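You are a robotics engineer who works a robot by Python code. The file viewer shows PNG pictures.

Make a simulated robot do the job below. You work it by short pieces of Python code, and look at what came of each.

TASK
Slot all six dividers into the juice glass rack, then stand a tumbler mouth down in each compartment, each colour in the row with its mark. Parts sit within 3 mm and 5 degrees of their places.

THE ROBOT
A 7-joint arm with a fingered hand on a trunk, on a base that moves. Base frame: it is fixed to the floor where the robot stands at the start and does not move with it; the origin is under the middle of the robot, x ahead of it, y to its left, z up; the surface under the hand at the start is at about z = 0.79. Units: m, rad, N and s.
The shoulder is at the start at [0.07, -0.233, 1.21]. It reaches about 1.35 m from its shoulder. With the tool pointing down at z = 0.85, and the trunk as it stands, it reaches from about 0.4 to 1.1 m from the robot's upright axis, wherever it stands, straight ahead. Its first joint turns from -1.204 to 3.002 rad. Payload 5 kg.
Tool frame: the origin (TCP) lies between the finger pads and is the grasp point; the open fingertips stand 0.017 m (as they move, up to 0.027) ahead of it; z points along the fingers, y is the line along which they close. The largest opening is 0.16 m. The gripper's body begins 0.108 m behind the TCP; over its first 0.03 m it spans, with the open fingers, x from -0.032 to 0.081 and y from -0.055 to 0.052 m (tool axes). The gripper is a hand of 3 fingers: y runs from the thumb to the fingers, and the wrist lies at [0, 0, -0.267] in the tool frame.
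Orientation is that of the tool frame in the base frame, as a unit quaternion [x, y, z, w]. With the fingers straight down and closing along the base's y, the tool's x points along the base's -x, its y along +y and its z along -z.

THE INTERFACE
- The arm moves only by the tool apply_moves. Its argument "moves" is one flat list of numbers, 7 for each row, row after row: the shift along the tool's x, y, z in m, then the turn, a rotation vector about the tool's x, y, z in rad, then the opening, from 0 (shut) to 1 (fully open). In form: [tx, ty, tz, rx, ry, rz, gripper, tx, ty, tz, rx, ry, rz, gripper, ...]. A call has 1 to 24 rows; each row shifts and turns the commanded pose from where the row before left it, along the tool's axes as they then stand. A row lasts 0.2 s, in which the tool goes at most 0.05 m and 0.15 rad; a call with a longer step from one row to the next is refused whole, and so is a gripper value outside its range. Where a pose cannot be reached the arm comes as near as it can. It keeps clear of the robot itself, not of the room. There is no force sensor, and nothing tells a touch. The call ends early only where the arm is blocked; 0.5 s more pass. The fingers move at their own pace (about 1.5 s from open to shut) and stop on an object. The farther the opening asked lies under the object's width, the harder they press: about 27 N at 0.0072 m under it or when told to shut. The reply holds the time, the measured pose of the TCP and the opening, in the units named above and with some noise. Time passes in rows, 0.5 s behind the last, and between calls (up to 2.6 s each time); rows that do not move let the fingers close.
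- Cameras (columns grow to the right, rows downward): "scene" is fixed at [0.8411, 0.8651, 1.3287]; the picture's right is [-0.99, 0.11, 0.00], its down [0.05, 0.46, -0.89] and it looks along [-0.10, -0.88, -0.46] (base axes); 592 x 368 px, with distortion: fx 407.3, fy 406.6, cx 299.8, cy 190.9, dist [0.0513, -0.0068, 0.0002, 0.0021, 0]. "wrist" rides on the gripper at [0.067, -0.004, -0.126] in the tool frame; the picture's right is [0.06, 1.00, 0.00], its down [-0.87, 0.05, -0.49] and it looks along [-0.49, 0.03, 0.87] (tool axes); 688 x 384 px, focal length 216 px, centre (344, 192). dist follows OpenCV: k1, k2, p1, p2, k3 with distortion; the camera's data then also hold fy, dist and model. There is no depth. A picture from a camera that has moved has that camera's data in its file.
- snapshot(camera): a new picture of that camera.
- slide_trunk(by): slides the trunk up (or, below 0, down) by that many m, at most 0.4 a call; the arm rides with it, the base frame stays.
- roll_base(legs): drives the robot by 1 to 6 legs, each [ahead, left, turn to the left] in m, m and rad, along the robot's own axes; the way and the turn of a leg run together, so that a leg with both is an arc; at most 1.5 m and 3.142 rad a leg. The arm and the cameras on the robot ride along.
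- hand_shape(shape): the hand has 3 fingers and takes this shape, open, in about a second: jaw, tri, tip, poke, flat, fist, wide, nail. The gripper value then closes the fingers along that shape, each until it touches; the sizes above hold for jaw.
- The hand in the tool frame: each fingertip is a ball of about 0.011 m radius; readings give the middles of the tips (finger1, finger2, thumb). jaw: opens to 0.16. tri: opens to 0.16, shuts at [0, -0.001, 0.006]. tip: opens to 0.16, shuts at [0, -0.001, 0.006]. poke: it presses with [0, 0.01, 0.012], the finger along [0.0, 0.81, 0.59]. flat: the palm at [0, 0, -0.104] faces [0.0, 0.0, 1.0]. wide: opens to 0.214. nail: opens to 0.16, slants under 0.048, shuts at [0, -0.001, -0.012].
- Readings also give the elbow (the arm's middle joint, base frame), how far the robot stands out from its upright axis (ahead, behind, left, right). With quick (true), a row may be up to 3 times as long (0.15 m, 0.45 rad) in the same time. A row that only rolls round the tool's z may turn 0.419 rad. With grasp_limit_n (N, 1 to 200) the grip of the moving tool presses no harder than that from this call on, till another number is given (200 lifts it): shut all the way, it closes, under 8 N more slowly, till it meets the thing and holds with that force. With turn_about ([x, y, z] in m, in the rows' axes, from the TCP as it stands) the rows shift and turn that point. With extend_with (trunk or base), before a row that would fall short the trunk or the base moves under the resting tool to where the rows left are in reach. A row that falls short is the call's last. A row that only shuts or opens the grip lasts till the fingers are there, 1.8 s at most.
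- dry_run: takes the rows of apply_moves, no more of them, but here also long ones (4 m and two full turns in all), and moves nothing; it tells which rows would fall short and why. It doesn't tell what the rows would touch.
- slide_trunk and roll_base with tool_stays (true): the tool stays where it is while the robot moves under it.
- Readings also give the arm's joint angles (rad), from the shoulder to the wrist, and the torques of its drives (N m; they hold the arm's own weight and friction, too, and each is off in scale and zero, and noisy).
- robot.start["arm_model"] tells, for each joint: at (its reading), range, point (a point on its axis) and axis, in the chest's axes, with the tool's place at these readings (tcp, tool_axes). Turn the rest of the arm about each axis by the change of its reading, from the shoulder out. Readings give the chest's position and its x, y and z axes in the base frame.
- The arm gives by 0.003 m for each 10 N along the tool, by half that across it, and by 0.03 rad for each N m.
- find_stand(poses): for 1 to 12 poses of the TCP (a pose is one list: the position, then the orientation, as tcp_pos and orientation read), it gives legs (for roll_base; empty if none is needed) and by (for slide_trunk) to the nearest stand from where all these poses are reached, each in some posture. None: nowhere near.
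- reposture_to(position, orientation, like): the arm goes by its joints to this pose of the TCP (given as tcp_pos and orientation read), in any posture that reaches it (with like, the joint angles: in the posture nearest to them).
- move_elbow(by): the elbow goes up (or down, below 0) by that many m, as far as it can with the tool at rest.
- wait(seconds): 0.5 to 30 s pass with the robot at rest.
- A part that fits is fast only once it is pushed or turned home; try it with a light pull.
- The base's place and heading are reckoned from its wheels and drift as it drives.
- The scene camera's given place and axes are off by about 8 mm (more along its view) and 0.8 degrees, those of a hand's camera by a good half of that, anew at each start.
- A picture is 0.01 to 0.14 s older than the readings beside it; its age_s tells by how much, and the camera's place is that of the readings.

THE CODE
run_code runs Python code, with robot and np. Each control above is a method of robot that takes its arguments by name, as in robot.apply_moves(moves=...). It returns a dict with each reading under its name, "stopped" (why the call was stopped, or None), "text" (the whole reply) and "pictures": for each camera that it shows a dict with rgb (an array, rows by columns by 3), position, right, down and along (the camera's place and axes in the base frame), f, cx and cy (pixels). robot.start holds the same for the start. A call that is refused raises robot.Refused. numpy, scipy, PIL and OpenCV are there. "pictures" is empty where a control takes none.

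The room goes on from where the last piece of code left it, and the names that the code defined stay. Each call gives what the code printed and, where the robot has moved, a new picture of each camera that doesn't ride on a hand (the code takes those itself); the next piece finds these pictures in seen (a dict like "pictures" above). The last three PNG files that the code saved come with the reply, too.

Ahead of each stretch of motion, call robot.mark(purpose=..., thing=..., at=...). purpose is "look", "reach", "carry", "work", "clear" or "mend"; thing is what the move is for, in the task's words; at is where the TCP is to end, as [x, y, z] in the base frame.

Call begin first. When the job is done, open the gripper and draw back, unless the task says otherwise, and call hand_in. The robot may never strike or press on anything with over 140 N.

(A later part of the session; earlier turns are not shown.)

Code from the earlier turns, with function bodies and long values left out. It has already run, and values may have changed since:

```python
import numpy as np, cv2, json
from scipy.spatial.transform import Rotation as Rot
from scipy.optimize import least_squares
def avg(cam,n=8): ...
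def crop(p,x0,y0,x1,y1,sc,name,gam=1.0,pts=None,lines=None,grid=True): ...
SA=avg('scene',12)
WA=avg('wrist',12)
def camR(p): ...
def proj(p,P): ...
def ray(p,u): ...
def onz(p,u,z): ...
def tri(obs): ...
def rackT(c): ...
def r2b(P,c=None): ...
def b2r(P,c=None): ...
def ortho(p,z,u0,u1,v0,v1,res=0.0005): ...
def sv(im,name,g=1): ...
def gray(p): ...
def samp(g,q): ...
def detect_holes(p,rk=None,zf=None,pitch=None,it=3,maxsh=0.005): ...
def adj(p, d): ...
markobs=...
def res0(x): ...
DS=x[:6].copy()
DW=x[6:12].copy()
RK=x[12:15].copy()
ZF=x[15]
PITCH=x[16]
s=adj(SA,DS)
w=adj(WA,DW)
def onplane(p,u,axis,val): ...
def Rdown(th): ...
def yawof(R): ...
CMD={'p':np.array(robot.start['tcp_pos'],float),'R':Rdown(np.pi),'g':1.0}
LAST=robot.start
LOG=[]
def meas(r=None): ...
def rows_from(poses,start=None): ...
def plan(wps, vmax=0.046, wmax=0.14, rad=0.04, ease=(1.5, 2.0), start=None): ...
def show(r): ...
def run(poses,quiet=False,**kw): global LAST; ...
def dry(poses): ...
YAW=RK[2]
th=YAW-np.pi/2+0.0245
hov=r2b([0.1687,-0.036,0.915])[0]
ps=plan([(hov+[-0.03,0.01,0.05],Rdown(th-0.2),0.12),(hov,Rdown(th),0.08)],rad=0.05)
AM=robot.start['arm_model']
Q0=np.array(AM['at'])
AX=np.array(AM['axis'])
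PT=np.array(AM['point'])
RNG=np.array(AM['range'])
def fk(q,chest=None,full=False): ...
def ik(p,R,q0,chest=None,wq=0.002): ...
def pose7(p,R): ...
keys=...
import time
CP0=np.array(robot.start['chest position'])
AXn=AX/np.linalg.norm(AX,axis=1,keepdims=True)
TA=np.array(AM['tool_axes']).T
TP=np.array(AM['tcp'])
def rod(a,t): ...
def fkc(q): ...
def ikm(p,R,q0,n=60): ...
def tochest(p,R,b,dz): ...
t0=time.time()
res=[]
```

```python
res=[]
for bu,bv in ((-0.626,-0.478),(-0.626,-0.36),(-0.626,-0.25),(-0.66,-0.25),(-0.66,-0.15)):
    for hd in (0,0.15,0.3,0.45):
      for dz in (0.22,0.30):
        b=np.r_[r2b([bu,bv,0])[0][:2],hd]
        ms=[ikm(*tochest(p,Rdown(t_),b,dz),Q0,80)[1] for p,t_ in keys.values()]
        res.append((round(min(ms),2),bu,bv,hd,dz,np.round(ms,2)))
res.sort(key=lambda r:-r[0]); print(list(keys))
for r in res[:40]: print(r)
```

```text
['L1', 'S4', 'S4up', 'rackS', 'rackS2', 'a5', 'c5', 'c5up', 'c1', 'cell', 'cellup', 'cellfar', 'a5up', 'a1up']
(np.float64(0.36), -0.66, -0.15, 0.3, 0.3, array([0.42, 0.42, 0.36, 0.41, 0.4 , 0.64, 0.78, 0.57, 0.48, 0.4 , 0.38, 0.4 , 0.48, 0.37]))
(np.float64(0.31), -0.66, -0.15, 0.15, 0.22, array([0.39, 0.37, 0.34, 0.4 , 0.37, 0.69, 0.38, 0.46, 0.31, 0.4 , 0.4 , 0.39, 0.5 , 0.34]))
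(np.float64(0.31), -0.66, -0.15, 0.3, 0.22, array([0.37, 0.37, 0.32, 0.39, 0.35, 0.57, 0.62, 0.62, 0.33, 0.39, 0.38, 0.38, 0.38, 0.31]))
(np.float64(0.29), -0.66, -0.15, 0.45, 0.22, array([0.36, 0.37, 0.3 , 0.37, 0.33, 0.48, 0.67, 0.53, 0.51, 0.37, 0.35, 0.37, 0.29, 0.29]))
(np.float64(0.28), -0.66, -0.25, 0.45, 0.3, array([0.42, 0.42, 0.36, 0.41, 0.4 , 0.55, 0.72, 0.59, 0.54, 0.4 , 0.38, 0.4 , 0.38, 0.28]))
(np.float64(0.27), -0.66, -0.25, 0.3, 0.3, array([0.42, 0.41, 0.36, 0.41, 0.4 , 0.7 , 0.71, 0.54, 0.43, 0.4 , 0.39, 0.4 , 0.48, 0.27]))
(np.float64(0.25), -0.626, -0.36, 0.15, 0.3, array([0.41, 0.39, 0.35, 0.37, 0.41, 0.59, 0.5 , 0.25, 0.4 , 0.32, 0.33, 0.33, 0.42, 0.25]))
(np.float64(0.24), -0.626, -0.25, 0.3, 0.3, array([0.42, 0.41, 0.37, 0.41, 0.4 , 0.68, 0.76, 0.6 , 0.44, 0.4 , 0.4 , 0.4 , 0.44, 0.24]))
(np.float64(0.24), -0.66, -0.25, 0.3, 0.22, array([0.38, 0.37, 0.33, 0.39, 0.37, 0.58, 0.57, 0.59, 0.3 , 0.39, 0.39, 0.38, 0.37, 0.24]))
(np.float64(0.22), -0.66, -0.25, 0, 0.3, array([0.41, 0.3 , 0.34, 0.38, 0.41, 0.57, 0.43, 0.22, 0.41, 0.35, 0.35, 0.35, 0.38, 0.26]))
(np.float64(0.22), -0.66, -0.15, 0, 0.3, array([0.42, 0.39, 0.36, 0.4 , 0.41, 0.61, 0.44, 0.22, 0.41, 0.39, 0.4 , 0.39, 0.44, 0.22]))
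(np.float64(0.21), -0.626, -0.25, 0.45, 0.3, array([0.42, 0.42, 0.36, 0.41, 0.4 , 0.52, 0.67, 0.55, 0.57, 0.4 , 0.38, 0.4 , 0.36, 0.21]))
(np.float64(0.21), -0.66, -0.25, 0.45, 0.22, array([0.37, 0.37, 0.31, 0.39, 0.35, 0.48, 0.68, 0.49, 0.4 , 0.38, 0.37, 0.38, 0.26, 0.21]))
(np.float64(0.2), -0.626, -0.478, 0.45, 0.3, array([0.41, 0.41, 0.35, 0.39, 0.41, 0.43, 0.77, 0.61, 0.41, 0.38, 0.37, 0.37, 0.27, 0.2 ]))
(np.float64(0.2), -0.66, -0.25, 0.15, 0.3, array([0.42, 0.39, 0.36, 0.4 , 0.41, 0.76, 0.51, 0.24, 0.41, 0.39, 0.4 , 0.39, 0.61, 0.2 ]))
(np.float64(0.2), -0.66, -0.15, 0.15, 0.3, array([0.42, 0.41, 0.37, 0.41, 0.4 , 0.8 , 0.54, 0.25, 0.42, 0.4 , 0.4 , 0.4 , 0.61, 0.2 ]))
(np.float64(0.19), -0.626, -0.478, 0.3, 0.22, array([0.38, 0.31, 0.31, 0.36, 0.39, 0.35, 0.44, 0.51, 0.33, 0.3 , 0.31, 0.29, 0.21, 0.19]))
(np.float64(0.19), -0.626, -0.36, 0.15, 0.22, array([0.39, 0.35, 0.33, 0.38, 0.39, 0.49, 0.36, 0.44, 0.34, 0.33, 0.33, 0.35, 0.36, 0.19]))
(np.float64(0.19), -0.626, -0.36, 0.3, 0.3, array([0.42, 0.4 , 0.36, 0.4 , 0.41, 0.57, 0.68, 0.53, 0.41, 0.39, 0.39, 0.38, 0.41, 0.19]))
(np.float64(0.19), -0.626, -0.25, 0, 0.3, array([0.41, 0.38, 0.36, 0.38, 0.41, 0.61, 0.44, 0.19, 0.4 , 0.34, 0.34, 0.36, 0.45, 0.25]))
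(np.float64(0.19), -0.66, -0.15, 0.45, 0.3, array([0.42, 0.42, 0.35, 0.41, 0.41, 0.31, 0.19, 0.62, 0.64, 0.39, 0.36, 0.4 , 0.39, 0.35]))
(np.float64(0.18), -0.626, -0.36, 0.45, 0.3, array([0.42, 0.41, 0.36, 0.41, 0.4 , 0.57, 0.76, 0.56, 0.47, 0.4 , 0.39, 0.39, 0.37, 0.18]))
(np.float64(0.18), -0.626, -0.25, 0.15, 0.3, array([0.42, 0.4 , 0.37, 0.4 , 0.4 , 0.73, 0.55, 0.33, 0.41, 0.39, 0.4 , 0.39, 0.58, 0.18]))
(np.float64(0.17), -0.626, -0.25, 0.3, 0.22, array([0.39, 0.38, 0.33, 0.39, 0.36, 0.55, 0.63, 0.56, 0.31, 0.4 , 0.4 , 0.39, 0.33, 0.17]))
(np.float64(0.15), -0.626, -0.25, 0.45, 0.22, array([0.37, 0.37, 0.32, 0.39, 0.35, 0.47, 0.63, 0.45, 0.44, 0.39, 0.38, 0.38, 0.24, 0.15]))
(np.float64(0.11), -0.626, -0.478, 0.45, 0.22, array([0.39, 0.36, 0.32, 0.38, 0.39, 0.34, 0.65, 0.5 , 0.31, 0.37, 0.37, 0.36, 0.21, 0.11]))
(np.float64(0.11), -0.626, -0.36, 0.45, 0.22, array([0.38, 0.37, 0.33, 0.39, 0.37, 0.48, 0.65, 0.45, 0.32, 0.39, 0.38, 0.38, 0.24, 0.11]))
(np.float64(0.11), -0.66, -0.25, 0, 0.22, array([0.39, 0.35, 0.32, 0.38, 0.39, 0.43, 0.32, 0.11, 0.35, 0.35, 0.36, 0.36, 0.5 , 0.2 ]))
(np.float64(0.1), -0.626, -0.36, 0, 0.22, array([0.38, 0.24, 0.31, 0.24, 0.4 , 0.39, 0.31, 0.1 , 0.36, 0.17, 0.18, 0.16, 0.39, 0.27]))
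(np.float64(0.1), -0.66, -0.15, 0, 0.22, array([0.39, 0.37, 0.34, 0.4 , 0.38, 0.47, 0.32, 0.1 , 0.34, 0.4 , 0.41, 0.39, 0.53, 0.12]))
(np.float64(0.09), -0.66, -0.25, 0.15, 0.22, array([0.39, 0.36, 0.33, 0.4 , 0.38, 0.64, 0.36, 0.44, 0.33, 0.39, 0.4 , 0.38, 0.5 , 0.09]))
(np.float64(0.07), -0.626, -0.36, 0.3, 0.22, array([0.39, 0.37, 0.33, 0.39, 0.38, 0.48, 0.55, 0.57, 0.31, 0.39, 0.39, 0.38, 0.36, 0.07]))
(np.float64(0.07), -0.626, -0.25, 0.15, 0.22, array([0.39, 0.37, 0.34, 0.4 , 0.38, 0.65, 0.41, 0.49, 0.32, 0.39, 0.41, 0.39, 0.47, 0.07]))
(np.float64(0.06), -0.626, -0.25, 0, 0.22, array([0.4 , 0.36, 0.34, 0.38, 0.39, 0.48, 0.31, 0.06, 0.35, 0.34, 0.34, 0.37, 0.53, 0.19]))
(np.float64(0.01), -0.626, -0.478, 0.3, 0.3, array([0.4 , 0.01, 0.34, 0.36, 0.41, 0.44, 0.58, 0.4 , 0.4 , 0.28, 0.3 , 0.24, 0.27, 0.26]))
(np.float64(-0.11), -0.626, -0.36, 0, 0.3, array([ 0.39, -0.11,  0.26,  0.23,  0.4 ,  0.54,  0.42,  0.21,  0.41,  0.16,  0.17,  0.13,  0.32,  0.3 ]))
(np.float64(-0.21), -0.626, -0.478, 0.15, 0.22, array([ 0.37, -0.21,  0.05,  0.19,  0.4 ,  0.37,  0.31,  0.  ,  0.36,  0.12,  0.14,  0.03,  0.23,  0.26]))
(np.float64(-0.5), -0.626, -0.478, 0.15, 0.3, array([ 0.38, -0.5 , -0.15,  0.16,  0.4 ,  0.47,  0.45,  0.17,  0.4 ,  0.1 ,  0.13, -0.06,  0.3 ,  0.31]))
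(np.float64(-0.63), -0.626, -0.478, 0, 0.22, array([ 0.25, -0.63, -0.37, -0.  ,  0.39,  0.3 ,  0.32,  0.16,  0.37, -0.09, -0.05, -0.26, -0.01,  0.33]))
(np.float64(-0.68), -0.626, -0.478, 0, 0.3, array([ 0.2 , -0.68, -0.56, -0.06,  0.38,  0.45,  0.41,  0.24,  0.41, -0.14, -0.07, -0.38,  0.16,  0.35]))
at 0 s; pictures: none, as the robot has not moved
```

```python
robot.mark(purpose='reach',thing='first long divider',at=[float(v) for v in r2b([0.1687,-0.036,0.853])[0]])
r=robot.roll_base(legs=[[0.06,0.24,0.26]],tool_stays=True); print(r['text']); LAST=r
if not r['stopped']:
    r=robot.slide_trunk(by=0.27,tool_stays=True); print(r['text']); LAST=r
W1=avg('wrist',8); crop(W1,0,0,688,384,2,'a.png',0.9)
```

```text
time: 5.7
tcp_pos: [0.6297, 0.2907, 1.0391]
orientation: [0.002, 1.0, 0.0, -0.001]
gripper_width: 0.16
shape: jaw
fingertips: [[0.0151, 0.0902, 0.0058], [-0.0146, 0.0895, 0.0057], [0.0001, -0.0919, 0.0055]]
joint angles: [2.194, 0.595, -1.895, 2.199, -1.304, 0.435, 1.838]
joint torques: [39.61, -9.62, 11.68, -8.09, 0.2, 0.68, -0.22]
elbow: [0.6143, -0.1341, 1.4812]
trunk travel left (down, up): [-0.598, 0.342]
robot x, y, heading: [0.0277, 0.2482, 0.26]
stands out: [0.645, 0.28, 0.28, 0.613]
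chest position: [0.0318, 0.2459, 1.2081]
chest axes: [[0.9669, 0.255, -0.0038], [-0.255, 0.9669, 0.0034], [0.0045, -0.0023, 1.0]]
time: 10.2
tcp_pos: [0.6299, 0.2898, 1.0384]
orientation: [0.002, 1.0, 0.0, -0.002]
gripper_width: 0.16
shape: jaw
fingertips: [[0.0151, 0.0902, 0.0058], [-0.0146, 0.0895, 0.0057], [0.0001, -0.0919, 0.0055]]
joint angles: [1.827, 0.538, -2.091, 2.169, -1.134, -0.026, 1.827]
joint torques: [46.05, -3.71, 12.39, -0.22, 0.27, 0.4, -0.22]
elbow: [0.6931, -0.0852, 1.5818]
trunk travel left (down, up): [-0.868, 0.072]
robot x, y, heading: [0.0276, 0.2481, 0.26]
stands out: [0.651, 0.28, 0.28, 0.592]
chest position: [0.0356, 0.2463, 1.4755]
chest axes: [[0.967, 0.2549, -0.0045], [-0.2549, 0.967, 0.0033], [0.0052, -0.002, 1.0]]
at 10 s; pictures: scene, a.png
```

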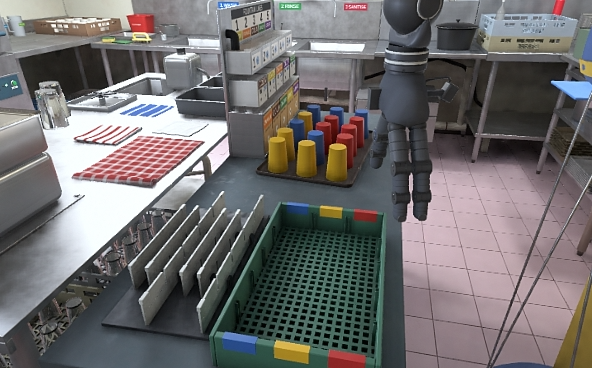

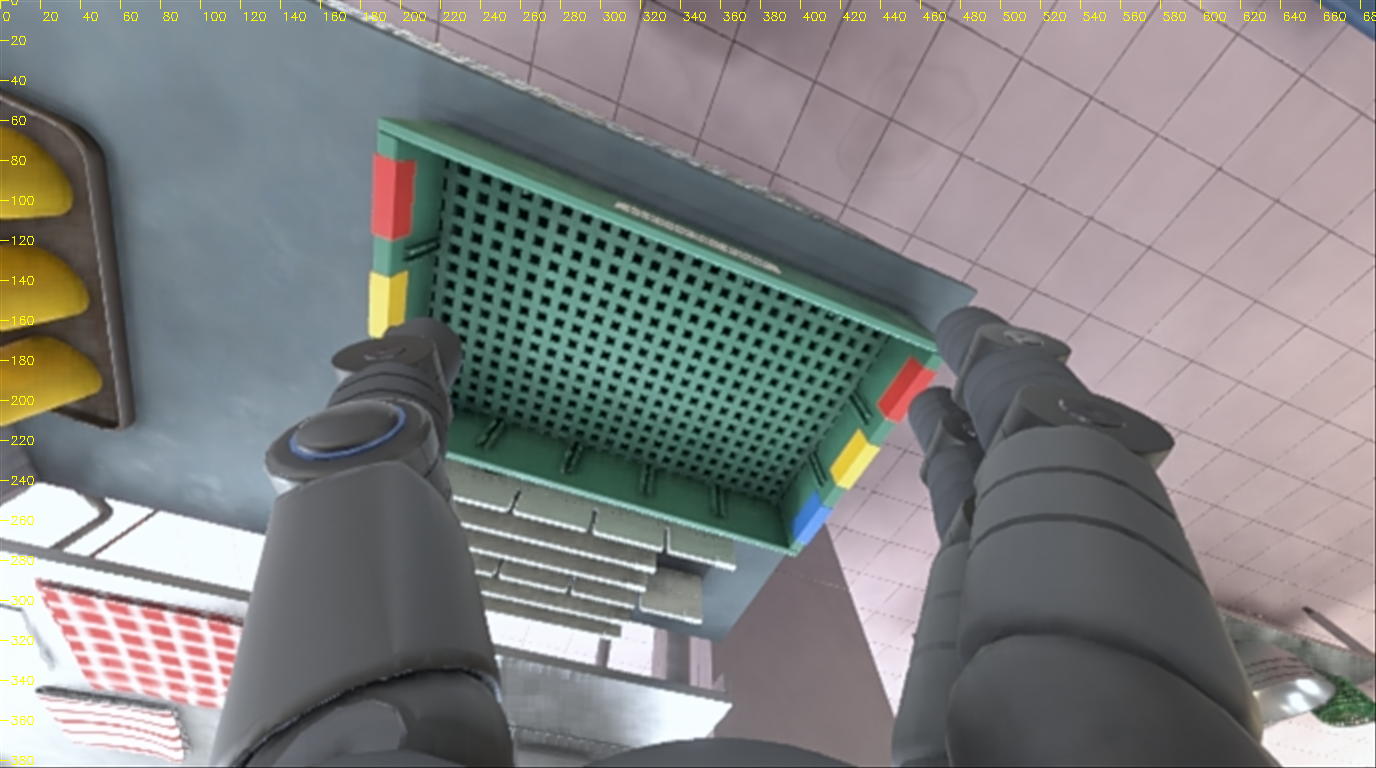

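```python
RK0=RK.copy()
def torack(p,rk):
    R,t=rackT(rk); q=dict(p); q['position']=(np.array(p['position'])-t)@R
    for k in ('right','down','along'): q[k]=np.array(p[k])@R
    return q
def fromrack(p,rk):
    R,t=rackT(rk); q=dict(p); q['position']=np.array(p['position'])@R.T+t
    for k in ('right','down','along'): q[k]=np.array(p[k])@R.T
    return q
SR=torack(adj(SA,DS),RK0)   # scene camera in the rack frame
def lat(h,zf=None,pi=None): 
    zf=ZF if zf is None else zf; pi=PITCH if pi is None else pi
    return np.c_[(h[:,0]+.5)*pi,(h[:,1]+.5)*pi,np.full(len(h),zf)]
w1=adj(W1,DW); h1=detect_holes(w1,maxsh=0.007); print(len(h1))
f=least_squares(lambda c:(proj(w1,r2b(lat(h1),c))-h1[:,2:]).ravel(),RK,loss='soft_l1',f_scale=.2,x_scale=.001); print(f.x,f.x-RK,f.fun.std())
RK=f.x.copy(); YAW=RK[2]
CMD['p'],CMD['R']=meas()
th=YAW-np.pi/2+0.0245
hov=r2b([0.1687,-0.036,0.912])[0]
ps=plan([(hov+[-0.03,0.01,0.05],Rdown(th-0.2),0.10),(hov,Rdown(th),0.08)],rad=0.05)
print(len(ps)); dry(ps)
for u,z in ((0.336,0.85),(0.336,0.96)):
    dry([(r2b([u,-0.036,z])[0],Rdown(th),0.1)])
```

```text
275
[ 0.7439  0.2587 -0.3183] [ 0.0007 -0.0018 -0.0034] 0.09520198755052928
11
every row is in reach
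fingertips at the last pose, as now bent (base frame): [[0.802, 0.185, 0.908], [0.81, 0.213, 0.908], [0.98, 0.146, 0.909]]
every row is in reach
fingertips at the last pose, as now bent (base frame): [[0.961, 0.132, 0.846], [0.969, 0.161, 0.846], [1.139, 0.094, 0.847]]
every row is in reach
fingertips at the last pose, as now bent (base frame): [[0.961, 0.132, 0.956], [0.969, 0.161, 0.956], [1.139, 0.094, 0.957]]
at 10 s; pictures: scene
```

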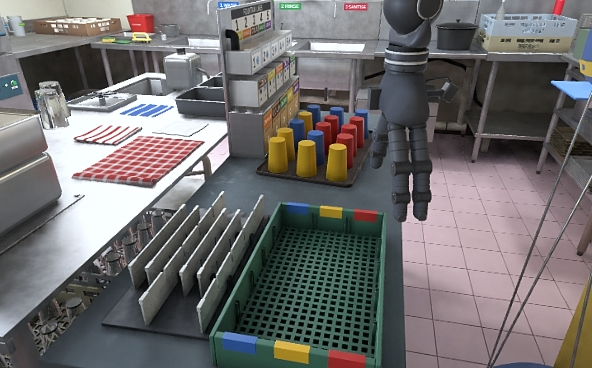

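```python
run(ps)
print(LAST['fingertips'])
W2=avg('wrist',8); S2=avg('scene',8)
crop(W2,0,0,688,384,2,'a.png',0.9); crop(S2,140,110,340,330,6,'b.png',0.7)
```

```text
t 13.5 stop None tcp [0.891  0.1745 0.9138] rack [ 0.166  -0.0339  0.9138] err mm [-1.9  2.8  1.8] mrad [0.4 2.8 0. ] w 0.0116 
  q [1.66, 0.627, -2.178, 1.55, -1.018, 0.077, -0.094] tq [51.61, -3.34, 11.71, -2.58, 0.14, 0.53, -0.31] base [0.0276, 0.2481, 0.26]
[[0.0152, 0.0165, 0.005], [-0.0159, 0.0164, 0.0056], [-0.0005, -0.018, 0.0045]]
at 14 s; pictures: scene, a.png, b.png
```

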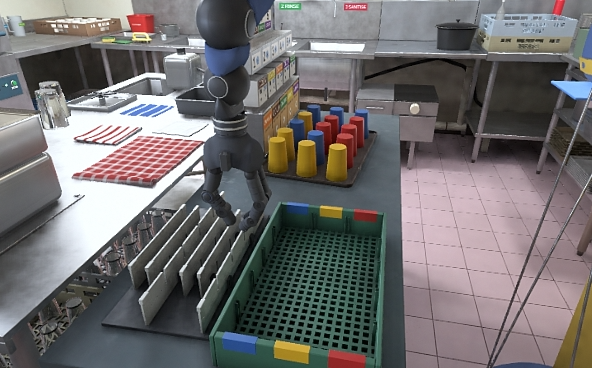

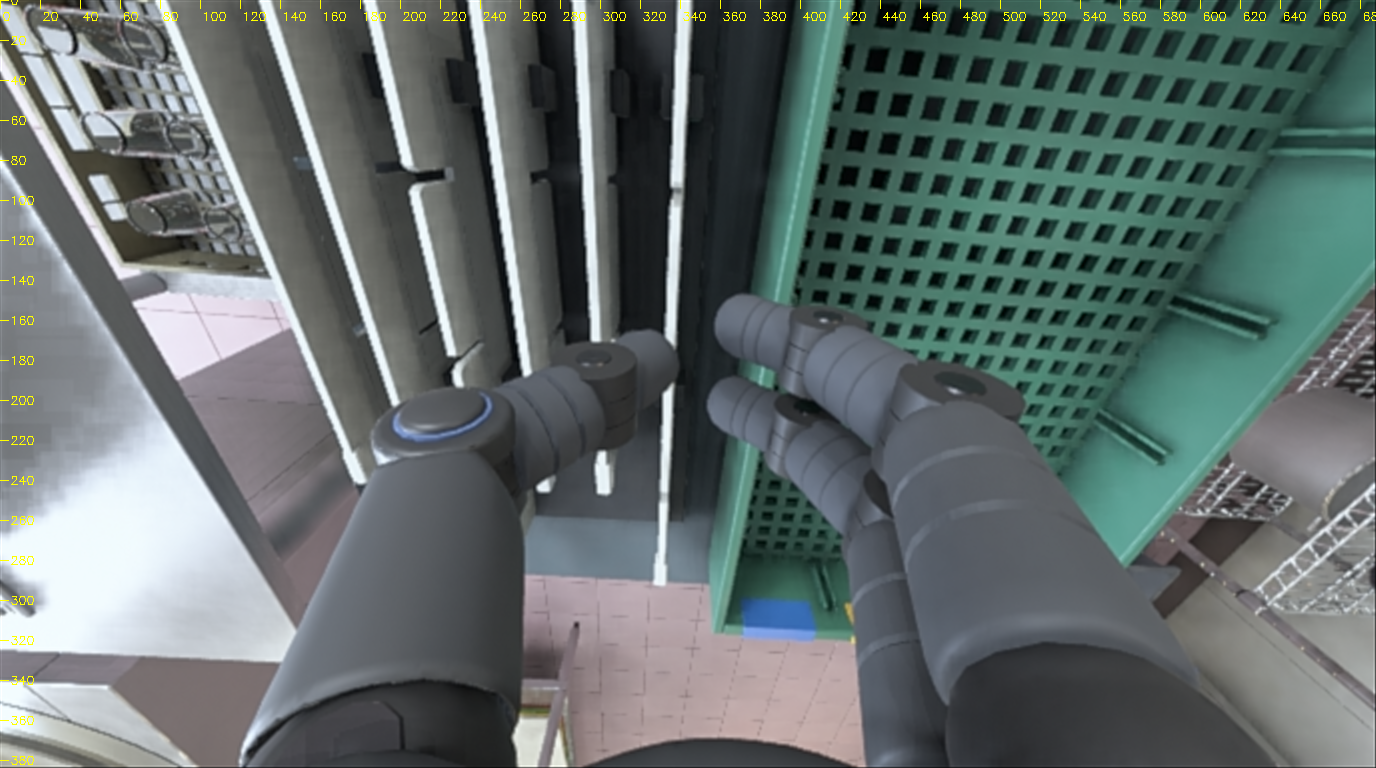

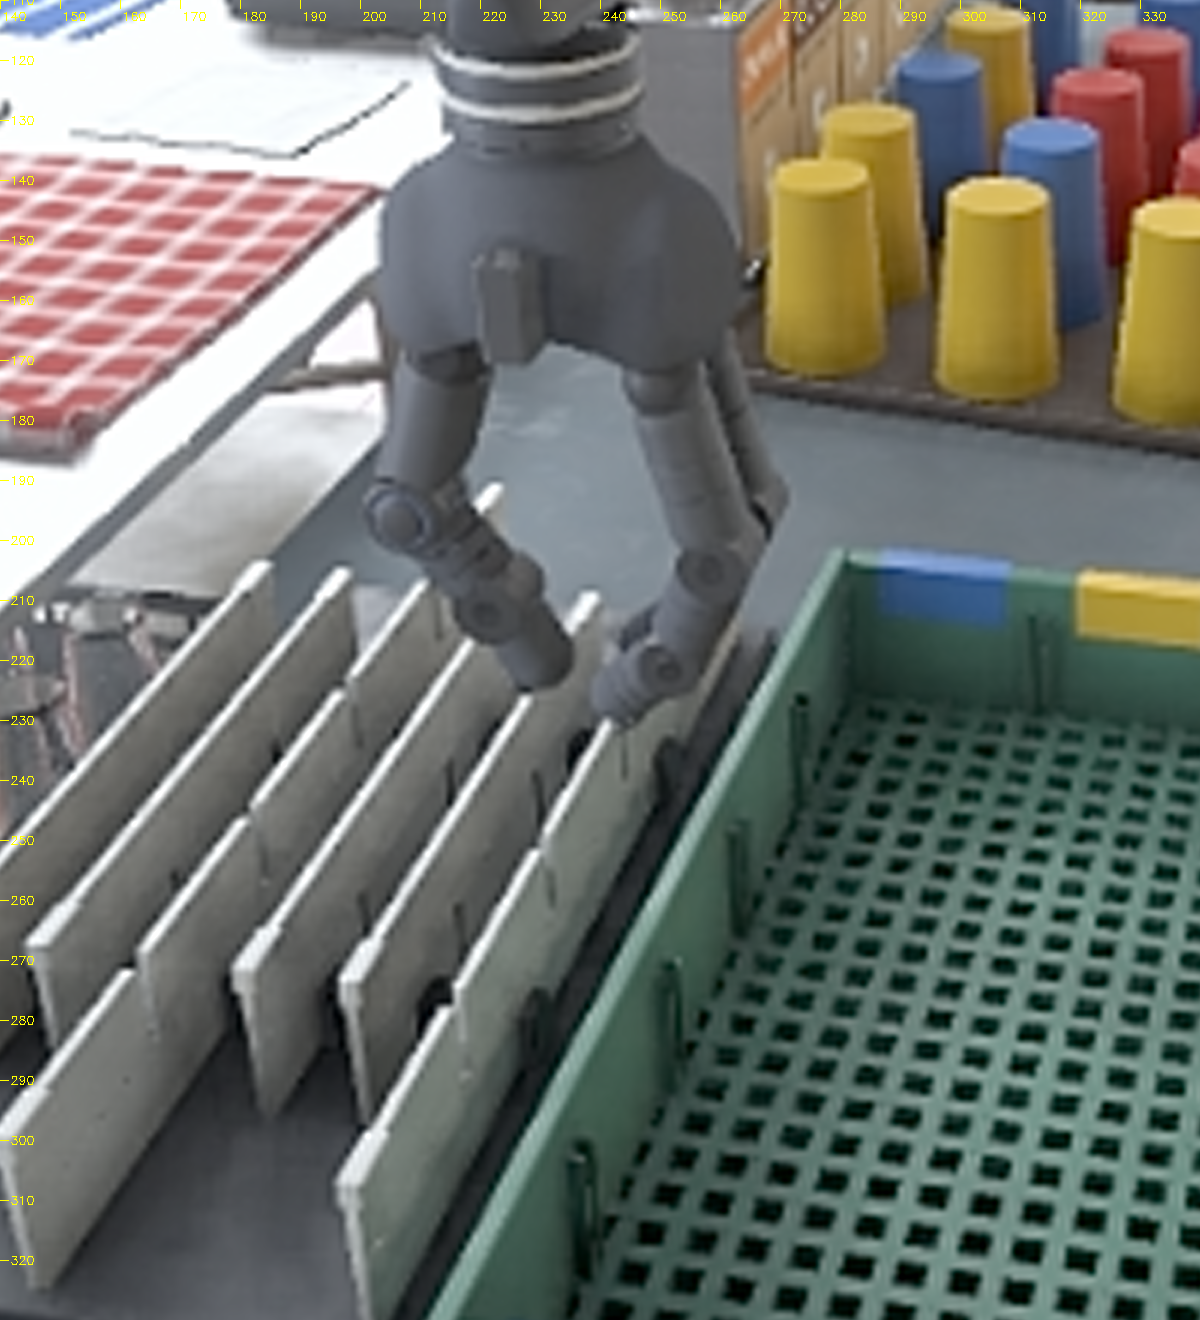

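```python
POSE2=meas()
def totool(p,pose):
    t,R=pose; q=dict(p); q['position']=(np.array(p['position'])-t)@R
    for k in ('right','down','along'): q[k]=np.array(p[k])@R
    return q
for P_,po in ((WA,meas(robot.start)),(W2,POSE2)):
    q=totool(P_,po); print([q[k] for k in ('position','right','down','along')])
wt=totool(adj(W2,DW),POSE2)
def onx(p,u,x):
    d=ray(p,u); o=np.array(p['position']); return o+d*((x-o[0])/d[:,0])[:,None]
print('finger1 joints',onx(wt,[(412,159.3),(480.5,191.5)],0.028))
print('thumb joints',onx(wt,[(297,179.3),(221,206.5)],0.014))
tips=np.array(LAST['fingertips'])
def circ(p,c,r,n=40):
    d=c-np.array(p['position']); d/=np.linalg.norm(d); a=np.cross(d,[0.3,0.5,0.8]); a/=np.linalg.norm(a); b=np.cross(d,a)
    t=np.linspace(0,2*np.pi,n); return proj(p,c+r*(np.outer(np.cos(t),a)+np.outer(np.sin(t),b)))
crop(W2,260,120,440,260,7,'a.png',0.9,lines=[circ(wt,c,0.011) for c in tips])
st=totool(fromrack({**SR,'rgb':S2['rgb']},RK),POSE2)
crop(S2,190,170,280,245,12,'b.png',0.7,lines=[circ(st,c,0.011) for c in tips])
print('scene joints finger2',onx(st,[(250.3,220.3),(256.3,205.2)],-0.028),'thumb',onx(st,[(220.7,212.3),(206.3,196.5)],-0.014))
crop(W2,380,0,688,330,4,'c.png',0.8)
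```

```text
[array([ 0.0671, -0.0044, -0.1265]), array([0.0627, 0.998 , 0.0014]), array([-0.8693,  0.0552, -0.4912]), array([-0.4903,  0.0296,  0.871 ])]
[array([ 0.0665, -0.0052, -0.1267]), array([0.0614, 0.9982, 0.0016]), array([-0.8696,  0.0543, -0.4907]), array([-0.4899,  0.0288,  0.8714])]
finger1 joints [[ 0.028   0.0316 -0.0203]
 [ 0.028   0.0496 -0.0524]]
thumb joints [[ 0.014  -0.0276 -0.0222]
 [ 0.014  -0.0533 -0.0509]]
scene joints finger2 [[-0.028   0.0392 -0.0163]
 [-0.028   0.0526 -0.0502]] thumb [[-0.014  -0.0236 -0.0188]
 [-0.014  -0.0489 -0.0509]]
at 14 s; pictures: a.png, b.png, c.png
```

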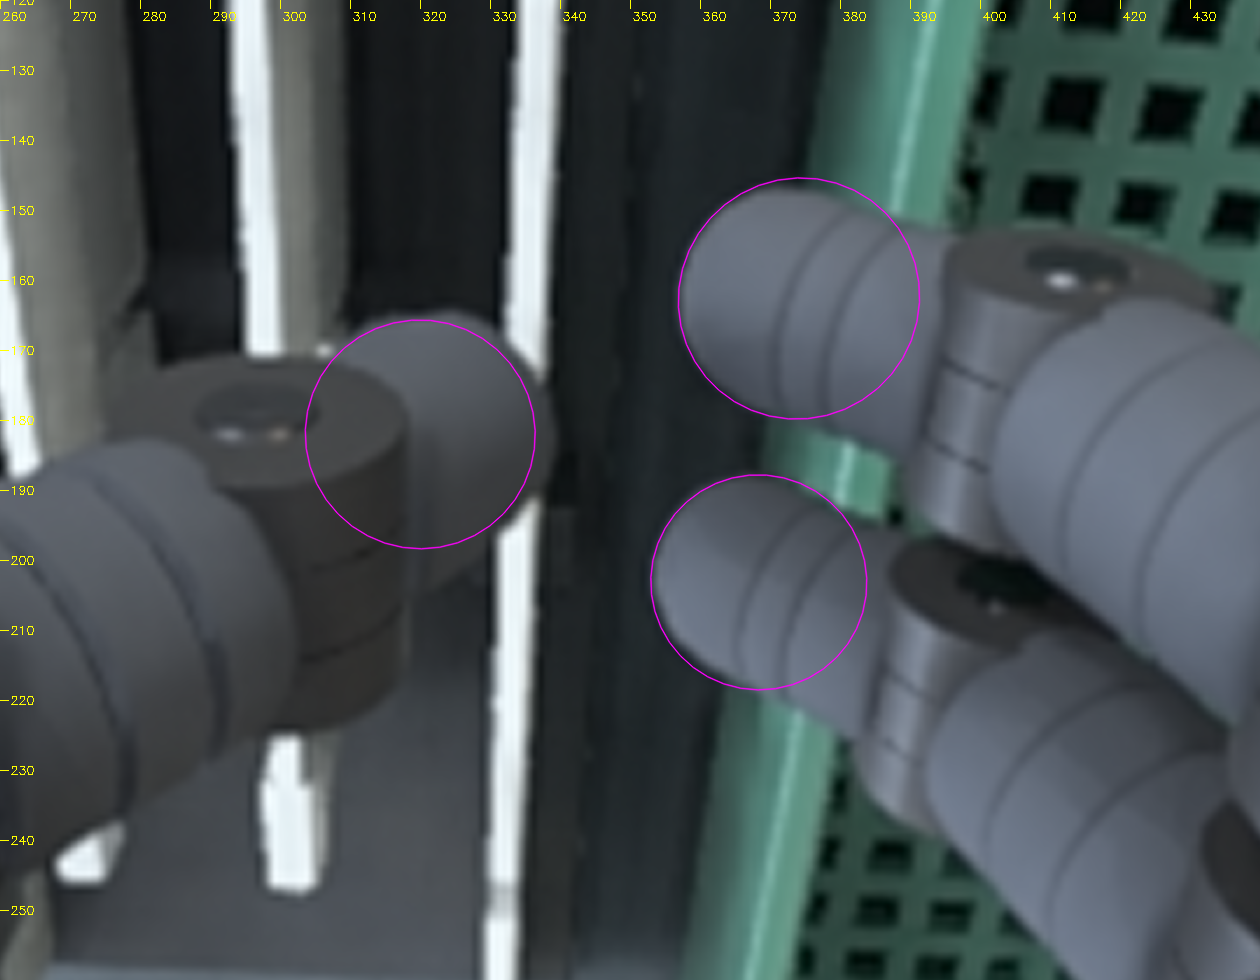

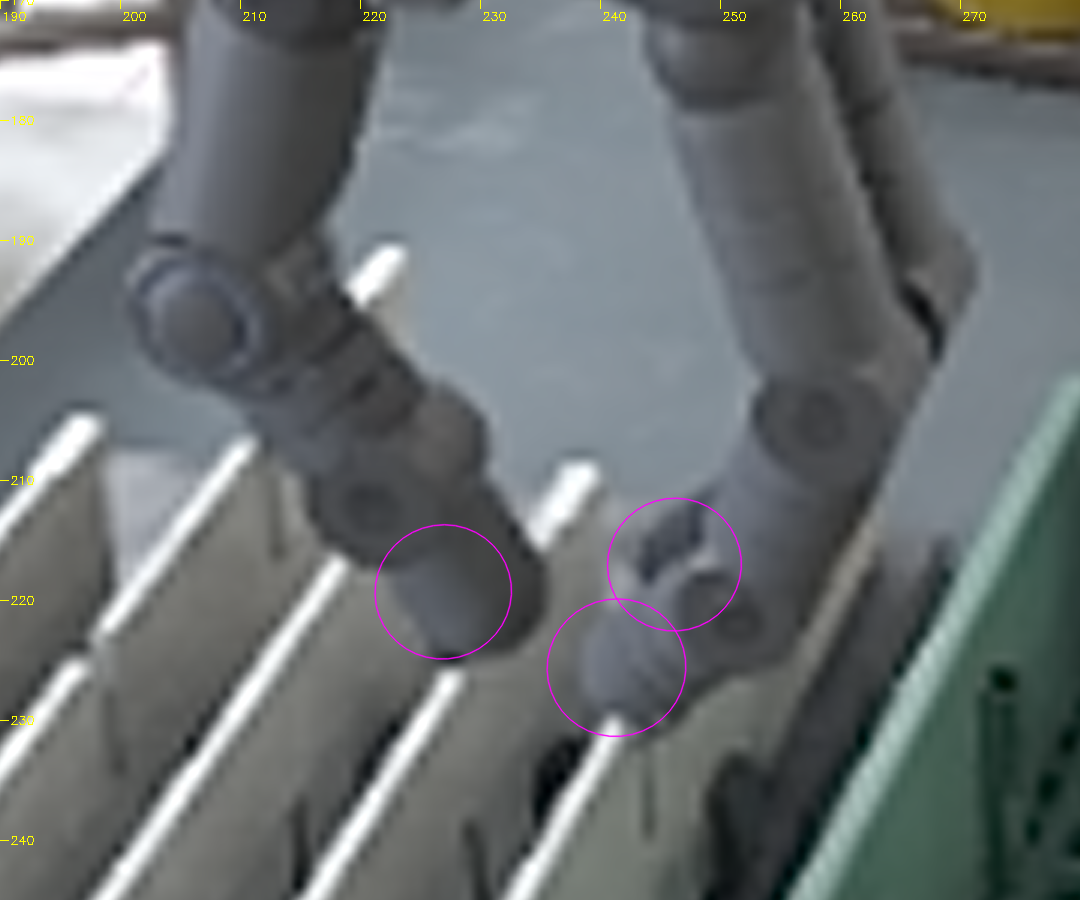

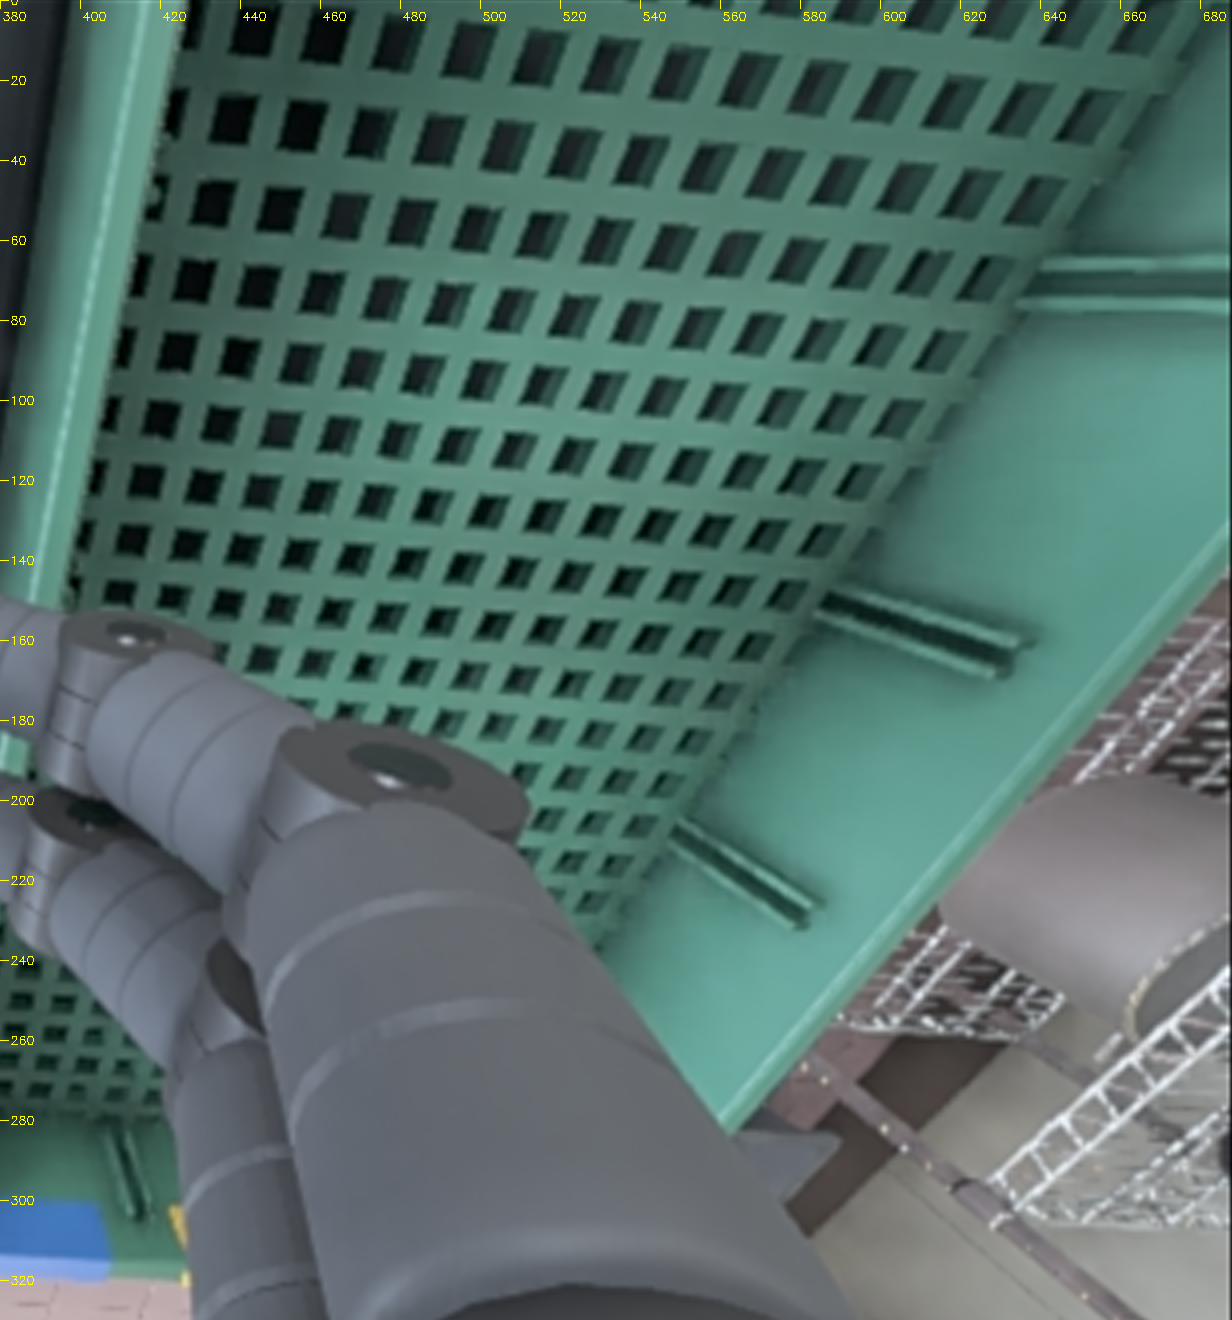

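```python
ID=np.zeros(3)
def detect_holes(p,zf=None,pitch=None,it=3,maxsh=0.005):
    # p is a camera in the rack frame
    zf=ZF if zf is None else zf; pitch=PITCH if pitch is None else pitch
    rgb=p['rgb'].astype(np.float32); g=rgb[...,1]; H,W=g.shape
    o=np.linspace(-1,1,25)*pitch/2; A,B=np.meshgrid(o,o,indexing='ij'); out=[]
    for i in range(-7,7):
        for j in range(-12,12):
            c0=np.array([(i+.5)*pitch,(j+.5)*pitch]); c=c0.copy(); ok=True
            if ((np.r_[c,zf]-p['position'])@np.array(p['along']))<0.03: continue
            for k in range(it+1):
                q=proj(p,np.c_[c[0]+A.ravel(),c[1]+B.ravel(),np.full(A.size,zf)])
                if q.min()<1 or q[:,0].max()>W-2 or q[:,1].max()>H-2: ok=False;break
                v=samp(g,q).reshape(A.shape)
                bord=np.r_[v[0],v[-1],v[:,0],v[:,-1]]; bg=np.median(bord); mn=v.min()
                w=np.clip((0.85*bg-v)/(0.3*bg),0,1)*(np.maximum(abs(A),abs(B))<pitch*0.45)
                if w.sum()<=20: ok=False;break
                c=c+np.array([(w*A).sum(),(w*B).sum()])/w.sum()
            if not ok or np.linalg.norm(c-c0)>maxsh: continue
            r=samp(rgb[...,0],q).reshape(A.shape); rb=np.r_[r[0],r[-1],r[:,0],r[:,-1]]
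            if mn>0.55*bg or bord.std()>0.13*bg or np.min(bord-rb)<0.12*bg: continue
            out.append((i,j,*proj(p,np.r_[c,zf])[0]))
    return np.array(out).reshape(-1,4)
def pnp(p,h,sp=0.002,sr=0.005):
    f=least_squares(lambda d:np.r_[(proj(adj(p,d),lat(h))-h[:,2:]).ravel()/0.2,d[:3]/sp,d[3:]/sr],np.zeros(6),loss='soft_l1',x_scale=.001)
    return adj(p,f.x),f
VIEWS=[]
for nm,P_,rk in (('WA',WA,RK0),('W1',W1,RK),('W2',W2,RK)):
    p=torack(adj(P_,DW),rk); h=detect_holes(p,maxsh=.007); q,f=pnp(p,h); h=detect_holes(q); q,f=pnp(p,h)
    print(nm,len(h),f.x,f.fun[:-6].std()*.2,q['position']-p['position']); VIEWS.append((nm,P_,h))
hS=detect_holes({**SR,'rgb':SA['rgb']}); q,f=pnp(SR,hS); print(len(hS),f.x,f.fun[:-6].std()*.2)
```

```text
WA 282 [-0.0001  0.0001  0.0004  0.0001  0.     -0.    ] 0.10333061641494563 [ 0.0003  0.     -0.0003]
W1 273 [ 0.001   0.0014  0.0004  0.0036 -0.0023 -0.0001] 0.09006450780659063 [0.001  0.0014 0.0003]
numpy/_core/_methods.py:222: RuntimeWarning: Degrees of freedom <= 0 for slice
  ret = _var(a, axis=axis, dtype=dtype, out=out, ddof=ddof,
numpy/_core/_methods.py:180: RuntimeWarning: invalid value encountered in divide
  arrmean = um.true_divide(arrmean, div, out=arrmean,
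numpy/_core/_methods.py:214: RuntimeWarning: invalid value encountered in scalar divide
  ret = ret.dtype.type(ret / rcount)
W2 0 [0. 0. 0. 0. 0. 0.] nan [0. 0. 0.]
268 [-0.0006  0.0003  0.0009 -0.      0.0006 -0.0006] 0.07776216054416903
at 14 s; pictures: none, as the robot has not moved
```

```python
def seg(a,b,n=12): return np.linspace(a,b,n)
def rack_lines(hu=0.1175,hv=0.1958,zt=0.863,zf=None,P=0.0783):
    zf=ZF if zf is None else zf; L=[]
    for z in (zt,zf):
        c=[(-hu,-hv,z),(hu,-hv,z),(hu,hv,z),(-hu,hv,z),(-hu,-hv,z)]
        L+=[seg(c[i],c[i+1],30) for i in range(4)]
    for e in (-1,1):
        for u in (-.5,.5): L.append(seg((u*P,e*hv,zf),(u*P,e*hv,zf+0.045)))
        for v in (-1.5,-.5,.5,1.5): L.append(seg((e*hu,v*P,zf),(e*hu,v*P,zf+0.045)))
    return L
def plines(p,L):
    out=[]
    for l in L:
        m=(l-p['position'])@np.array(p['along'])>0.02
        if m.sum()>1: out.append(proj(p,l[m]))
    return out
p=torack(adj(W2,DW),RK)
allh=np.array([(i,j) for i in range(-7,7) for j in range(-12,12)])
crop(W2,320,0,688,330,3.5,'a.png',0.8,pts=proj(p,lat(allh)),lines=plines(p,rack_lines()))
```

```text
at 14 s; pictures: a.png
```

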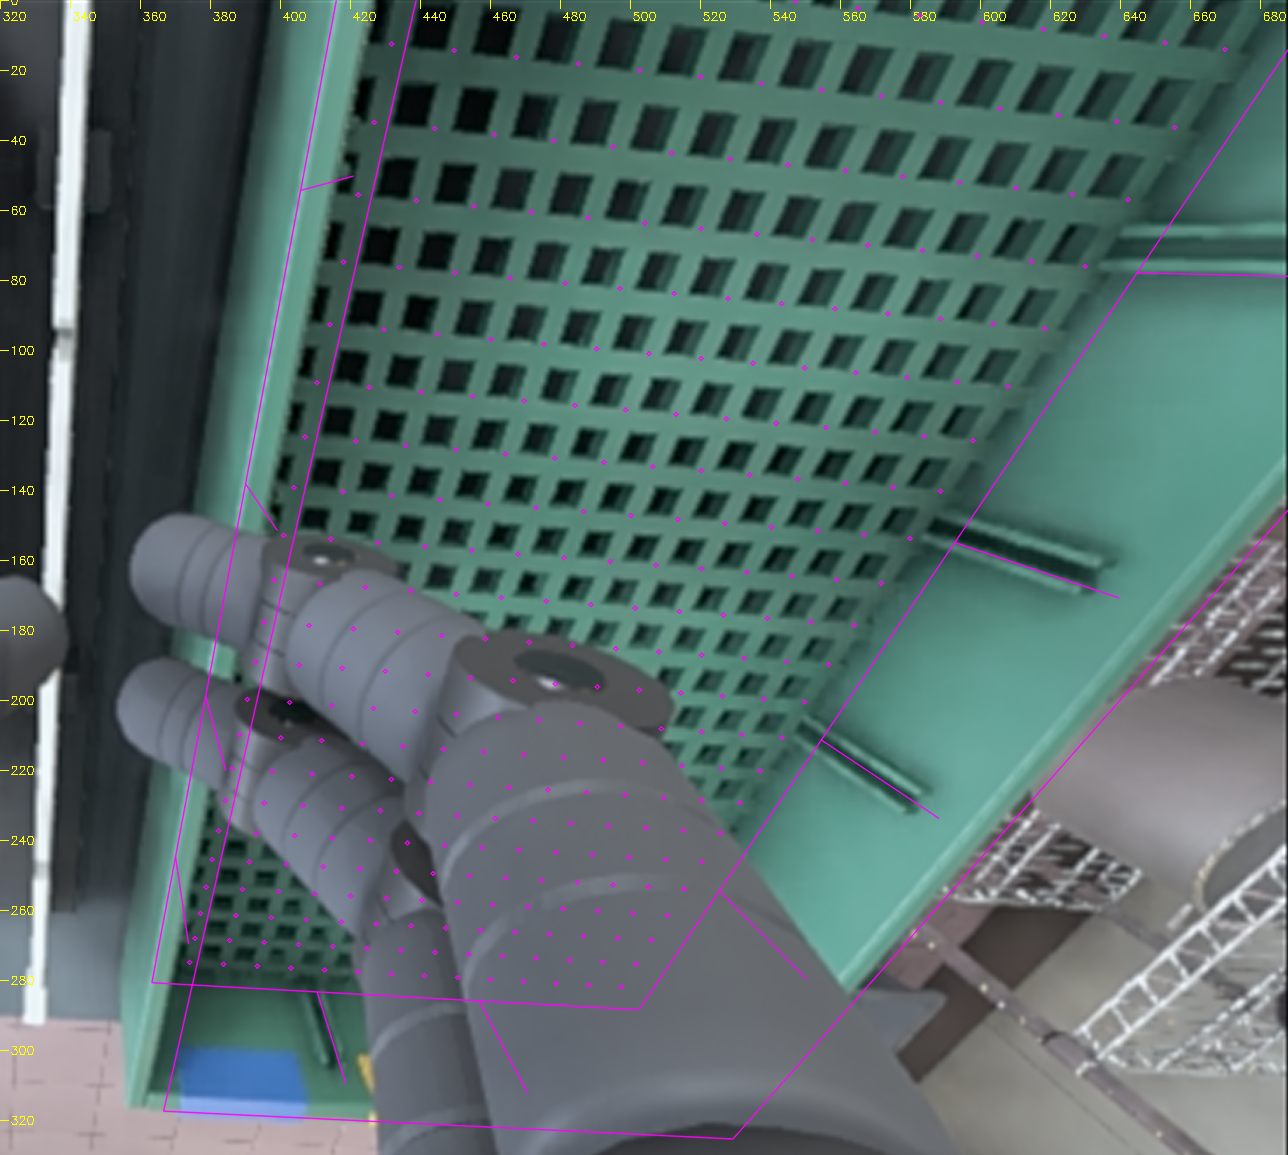

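```python
p=torack(adj(W2,DW),RK); p0=dict(p); p0['position']=p['position']+[-0.0075,0.0045,0]
h=detect_holes(p0,maxsh=.005); print(len(h)); q,f=pnp(p,h,.01,.02); h=detect_holes(q); q,f=pnp(p,h,.01,.02)
print(len(h),f.x,f.fun[:-6].std()*.2,q['position']-p['position']); VIEWS[2]=('W2',W2,h); w2=q
crop(W2,320,0,688,330,3.5,'a.png',0.8,pts=proj(q,lat(allh)),lines=plines(q,rack_lines()))
```

```text
146
146 [ 0.0067  0.0054  0.0004 -0.0016 -0.0037 -0.0022] 0.12375725634859813 [-0.0071  0.0044  0.0023]
at 14 s; pictures: a.png
```

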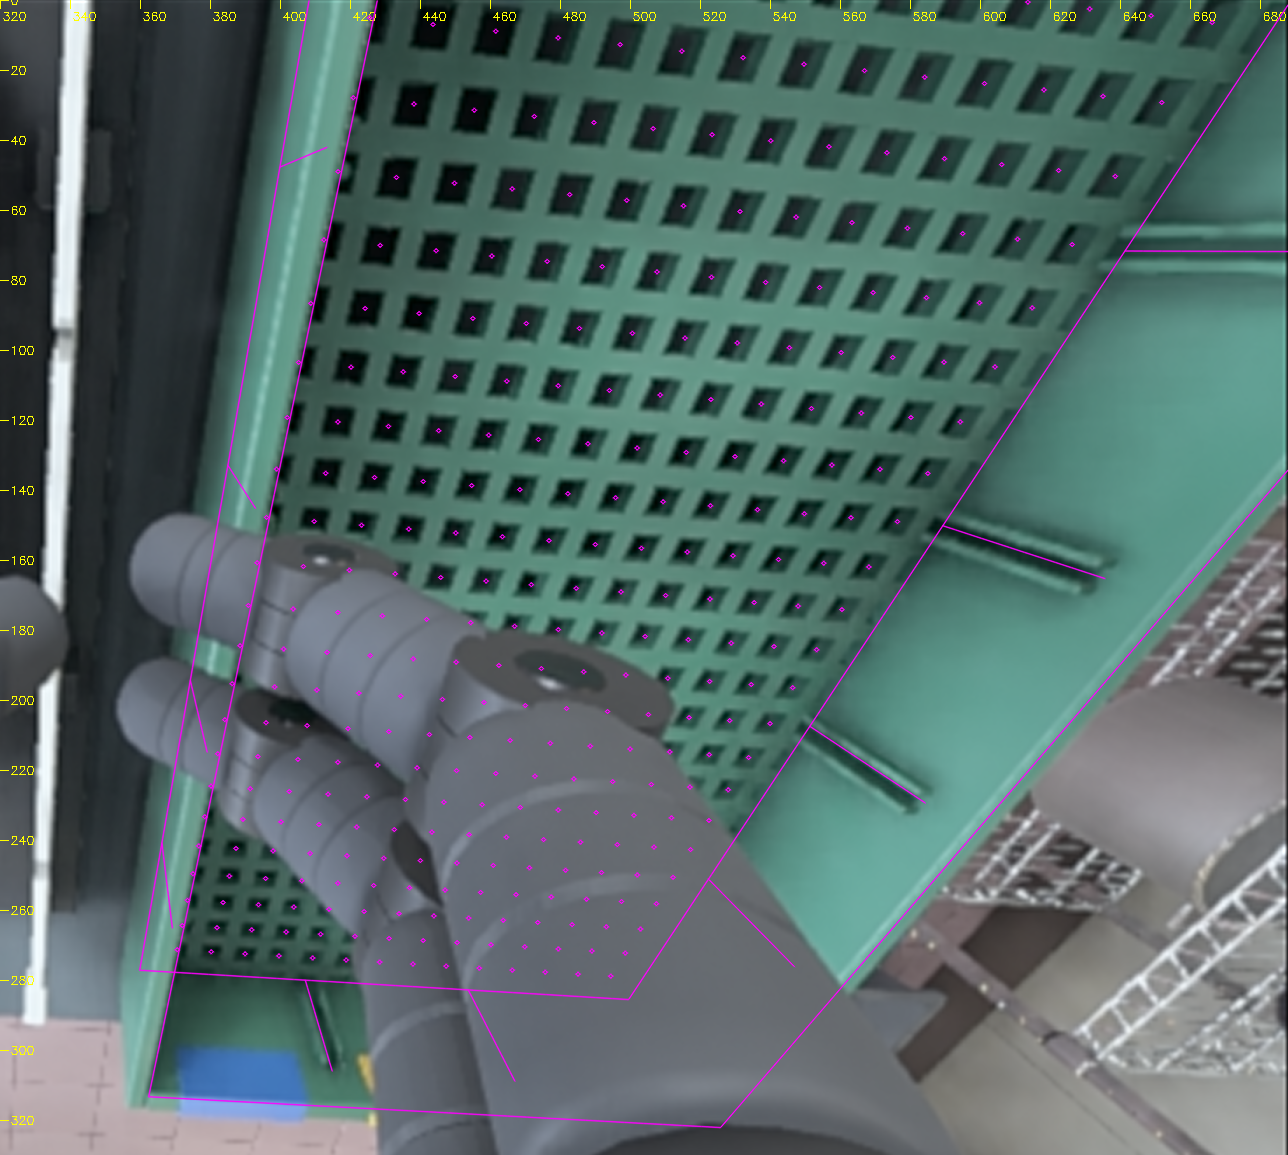

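```python
MOUNT={'position':np.array([0.0668,-0.0045,-0.1265]),'right':np.array([0.062,0.998,0.0015]),'down':np.array([-0.8695,0.055,-0.491]),'along':np.array([-0.490,0.0292,0.8712]),'f':215.6,'cx':344.,'cy':192.}
tipobs=[(np.array([0.015,0.0168,0.0055]),(373.3,162.9)),(np.array([-0.015,0.0168,0.0055]),(368.0,203.0)),(np.array([0,-0.0178,0.005]),(321.3,181.7))]
def bundle(verbose=True):
    global DS,DW,RK,RK0,ZF,PITCH,SR,CELL,HV,ZT,YAW
    n=len(VIEWS)
    def res(x):
        dS,dW,rk0,rk,zf,pi,P,mw,vin,vout,zt=x[:6],x[6:12],x[12:15],x[15:18],*x[18:25]; E=x[25:].reshape(n,6)
        s=torack(adj(SA,dS),rk0); r=[]
        r.append((proj(s,lat(hS,zf,pi))-hS[:,2:]).ravel()/0.25)
        for k,(nm,P_,h) in enumerate(VIEWS):
            p=torack(adj(adj(P_,dW),E[k]),rk0 if nm=='WA' else rk)
            if nm=='WA': w=p
            r.append((proj(p,lat(h,zf,pi))-h[:,2:]).ravel()/0.25)
        for c,col,sd,e,k,u in markobs:
            r.append((proj(s if c=='S' else w,[col*P+sd*mw,e*(vin if k=='in' else vout),zt])[0]-u)/0.4)
        m=adj(MOUNT,dW)
        for c,u in tipobs: r.append((proj(m,c)[0]-u)/1.0)
        r+=[dS[:3]/[.005,.005,.008],dS[3:]/.008,dW[:3]/.003,dW[3:]/.005,(E[:,:3]/.0006).ravel(),(E[:,3:]/.0015).ravel()]
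        return np.concatenate(r)
    x0=np.r_[DS,DW,RK0,RK,ZF,PITCH,0.079,0.026,0.197,0.209,0.863,np.zeros(6*n)]
    f=least_squares(res,x0,x_scale=0.001,loss='soft_l1',f_scale=2); x=f.x
    DS,DW,RK0,RK,ZF,PITCH,CELL,HV,ZT=x[:6],x[6:12],x[12:15],x[15:18],x[18],x[19],x[20],x[22],x[24]; YAW=RK[2]
    SR=torack(adj(SA,DS),RK0)
    sd=np.sqrt(np.diag(np.linalg.inv(f.jac.T@f.jac)))
    if verbose:
        print('DS',DS,'\nDW',DW,sd[6:12],'\nRK0',RK0,'RK',RK,sd[15:18],'\nzf,pitch,P,mw,vin,vout,zt',(x[18:25]*1e3).round(2),(sd[18:25]*1e3).round(2))
        print((x[25:].reshape(n,6)*1e3).round(1)); m=adj(MOUNT,DW); print([ (proj(m,c)[0]-u).round(1) for c,u in tipobs])
bundle()
```

```text
DS [-0.0033 -0.0008 -0.0159 -0.0055 -0.0034 -0.0025] 
DW [-0.0003  0.0002  0.0015  0.0016 -0.0063  0.0034] [0.0005 0.0004 0.0019 0.0011 0.0018 0.0026] 
RK0 [ 0.7468  0.2591 -0.3169] RK [ 0.7469  0.2559 -0.3203] [0.0007 0.0007 0.0029] 
zf,pitch,P,mw,vin,vout,zt [795.26  16.04  79.96  26.17 199.95 211.95 856.71] [1.42 0.06 0.31 0.15 0.72 0.76 1.44]
[[-0.  -0.1  0.1 -0.3  1.5  0.8]
 [-0.3  0.2 -0.2  2.2 -0.7  0.6]
 [ 0.1  0.2  0.3 -1.8 -1.5 -1.2]]
[array([0.7, 0.3]), array([ 0.8, -0.5]), array([-1. , -0.2])]
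at 14 s; pictures: none, as the robot has not moved
```

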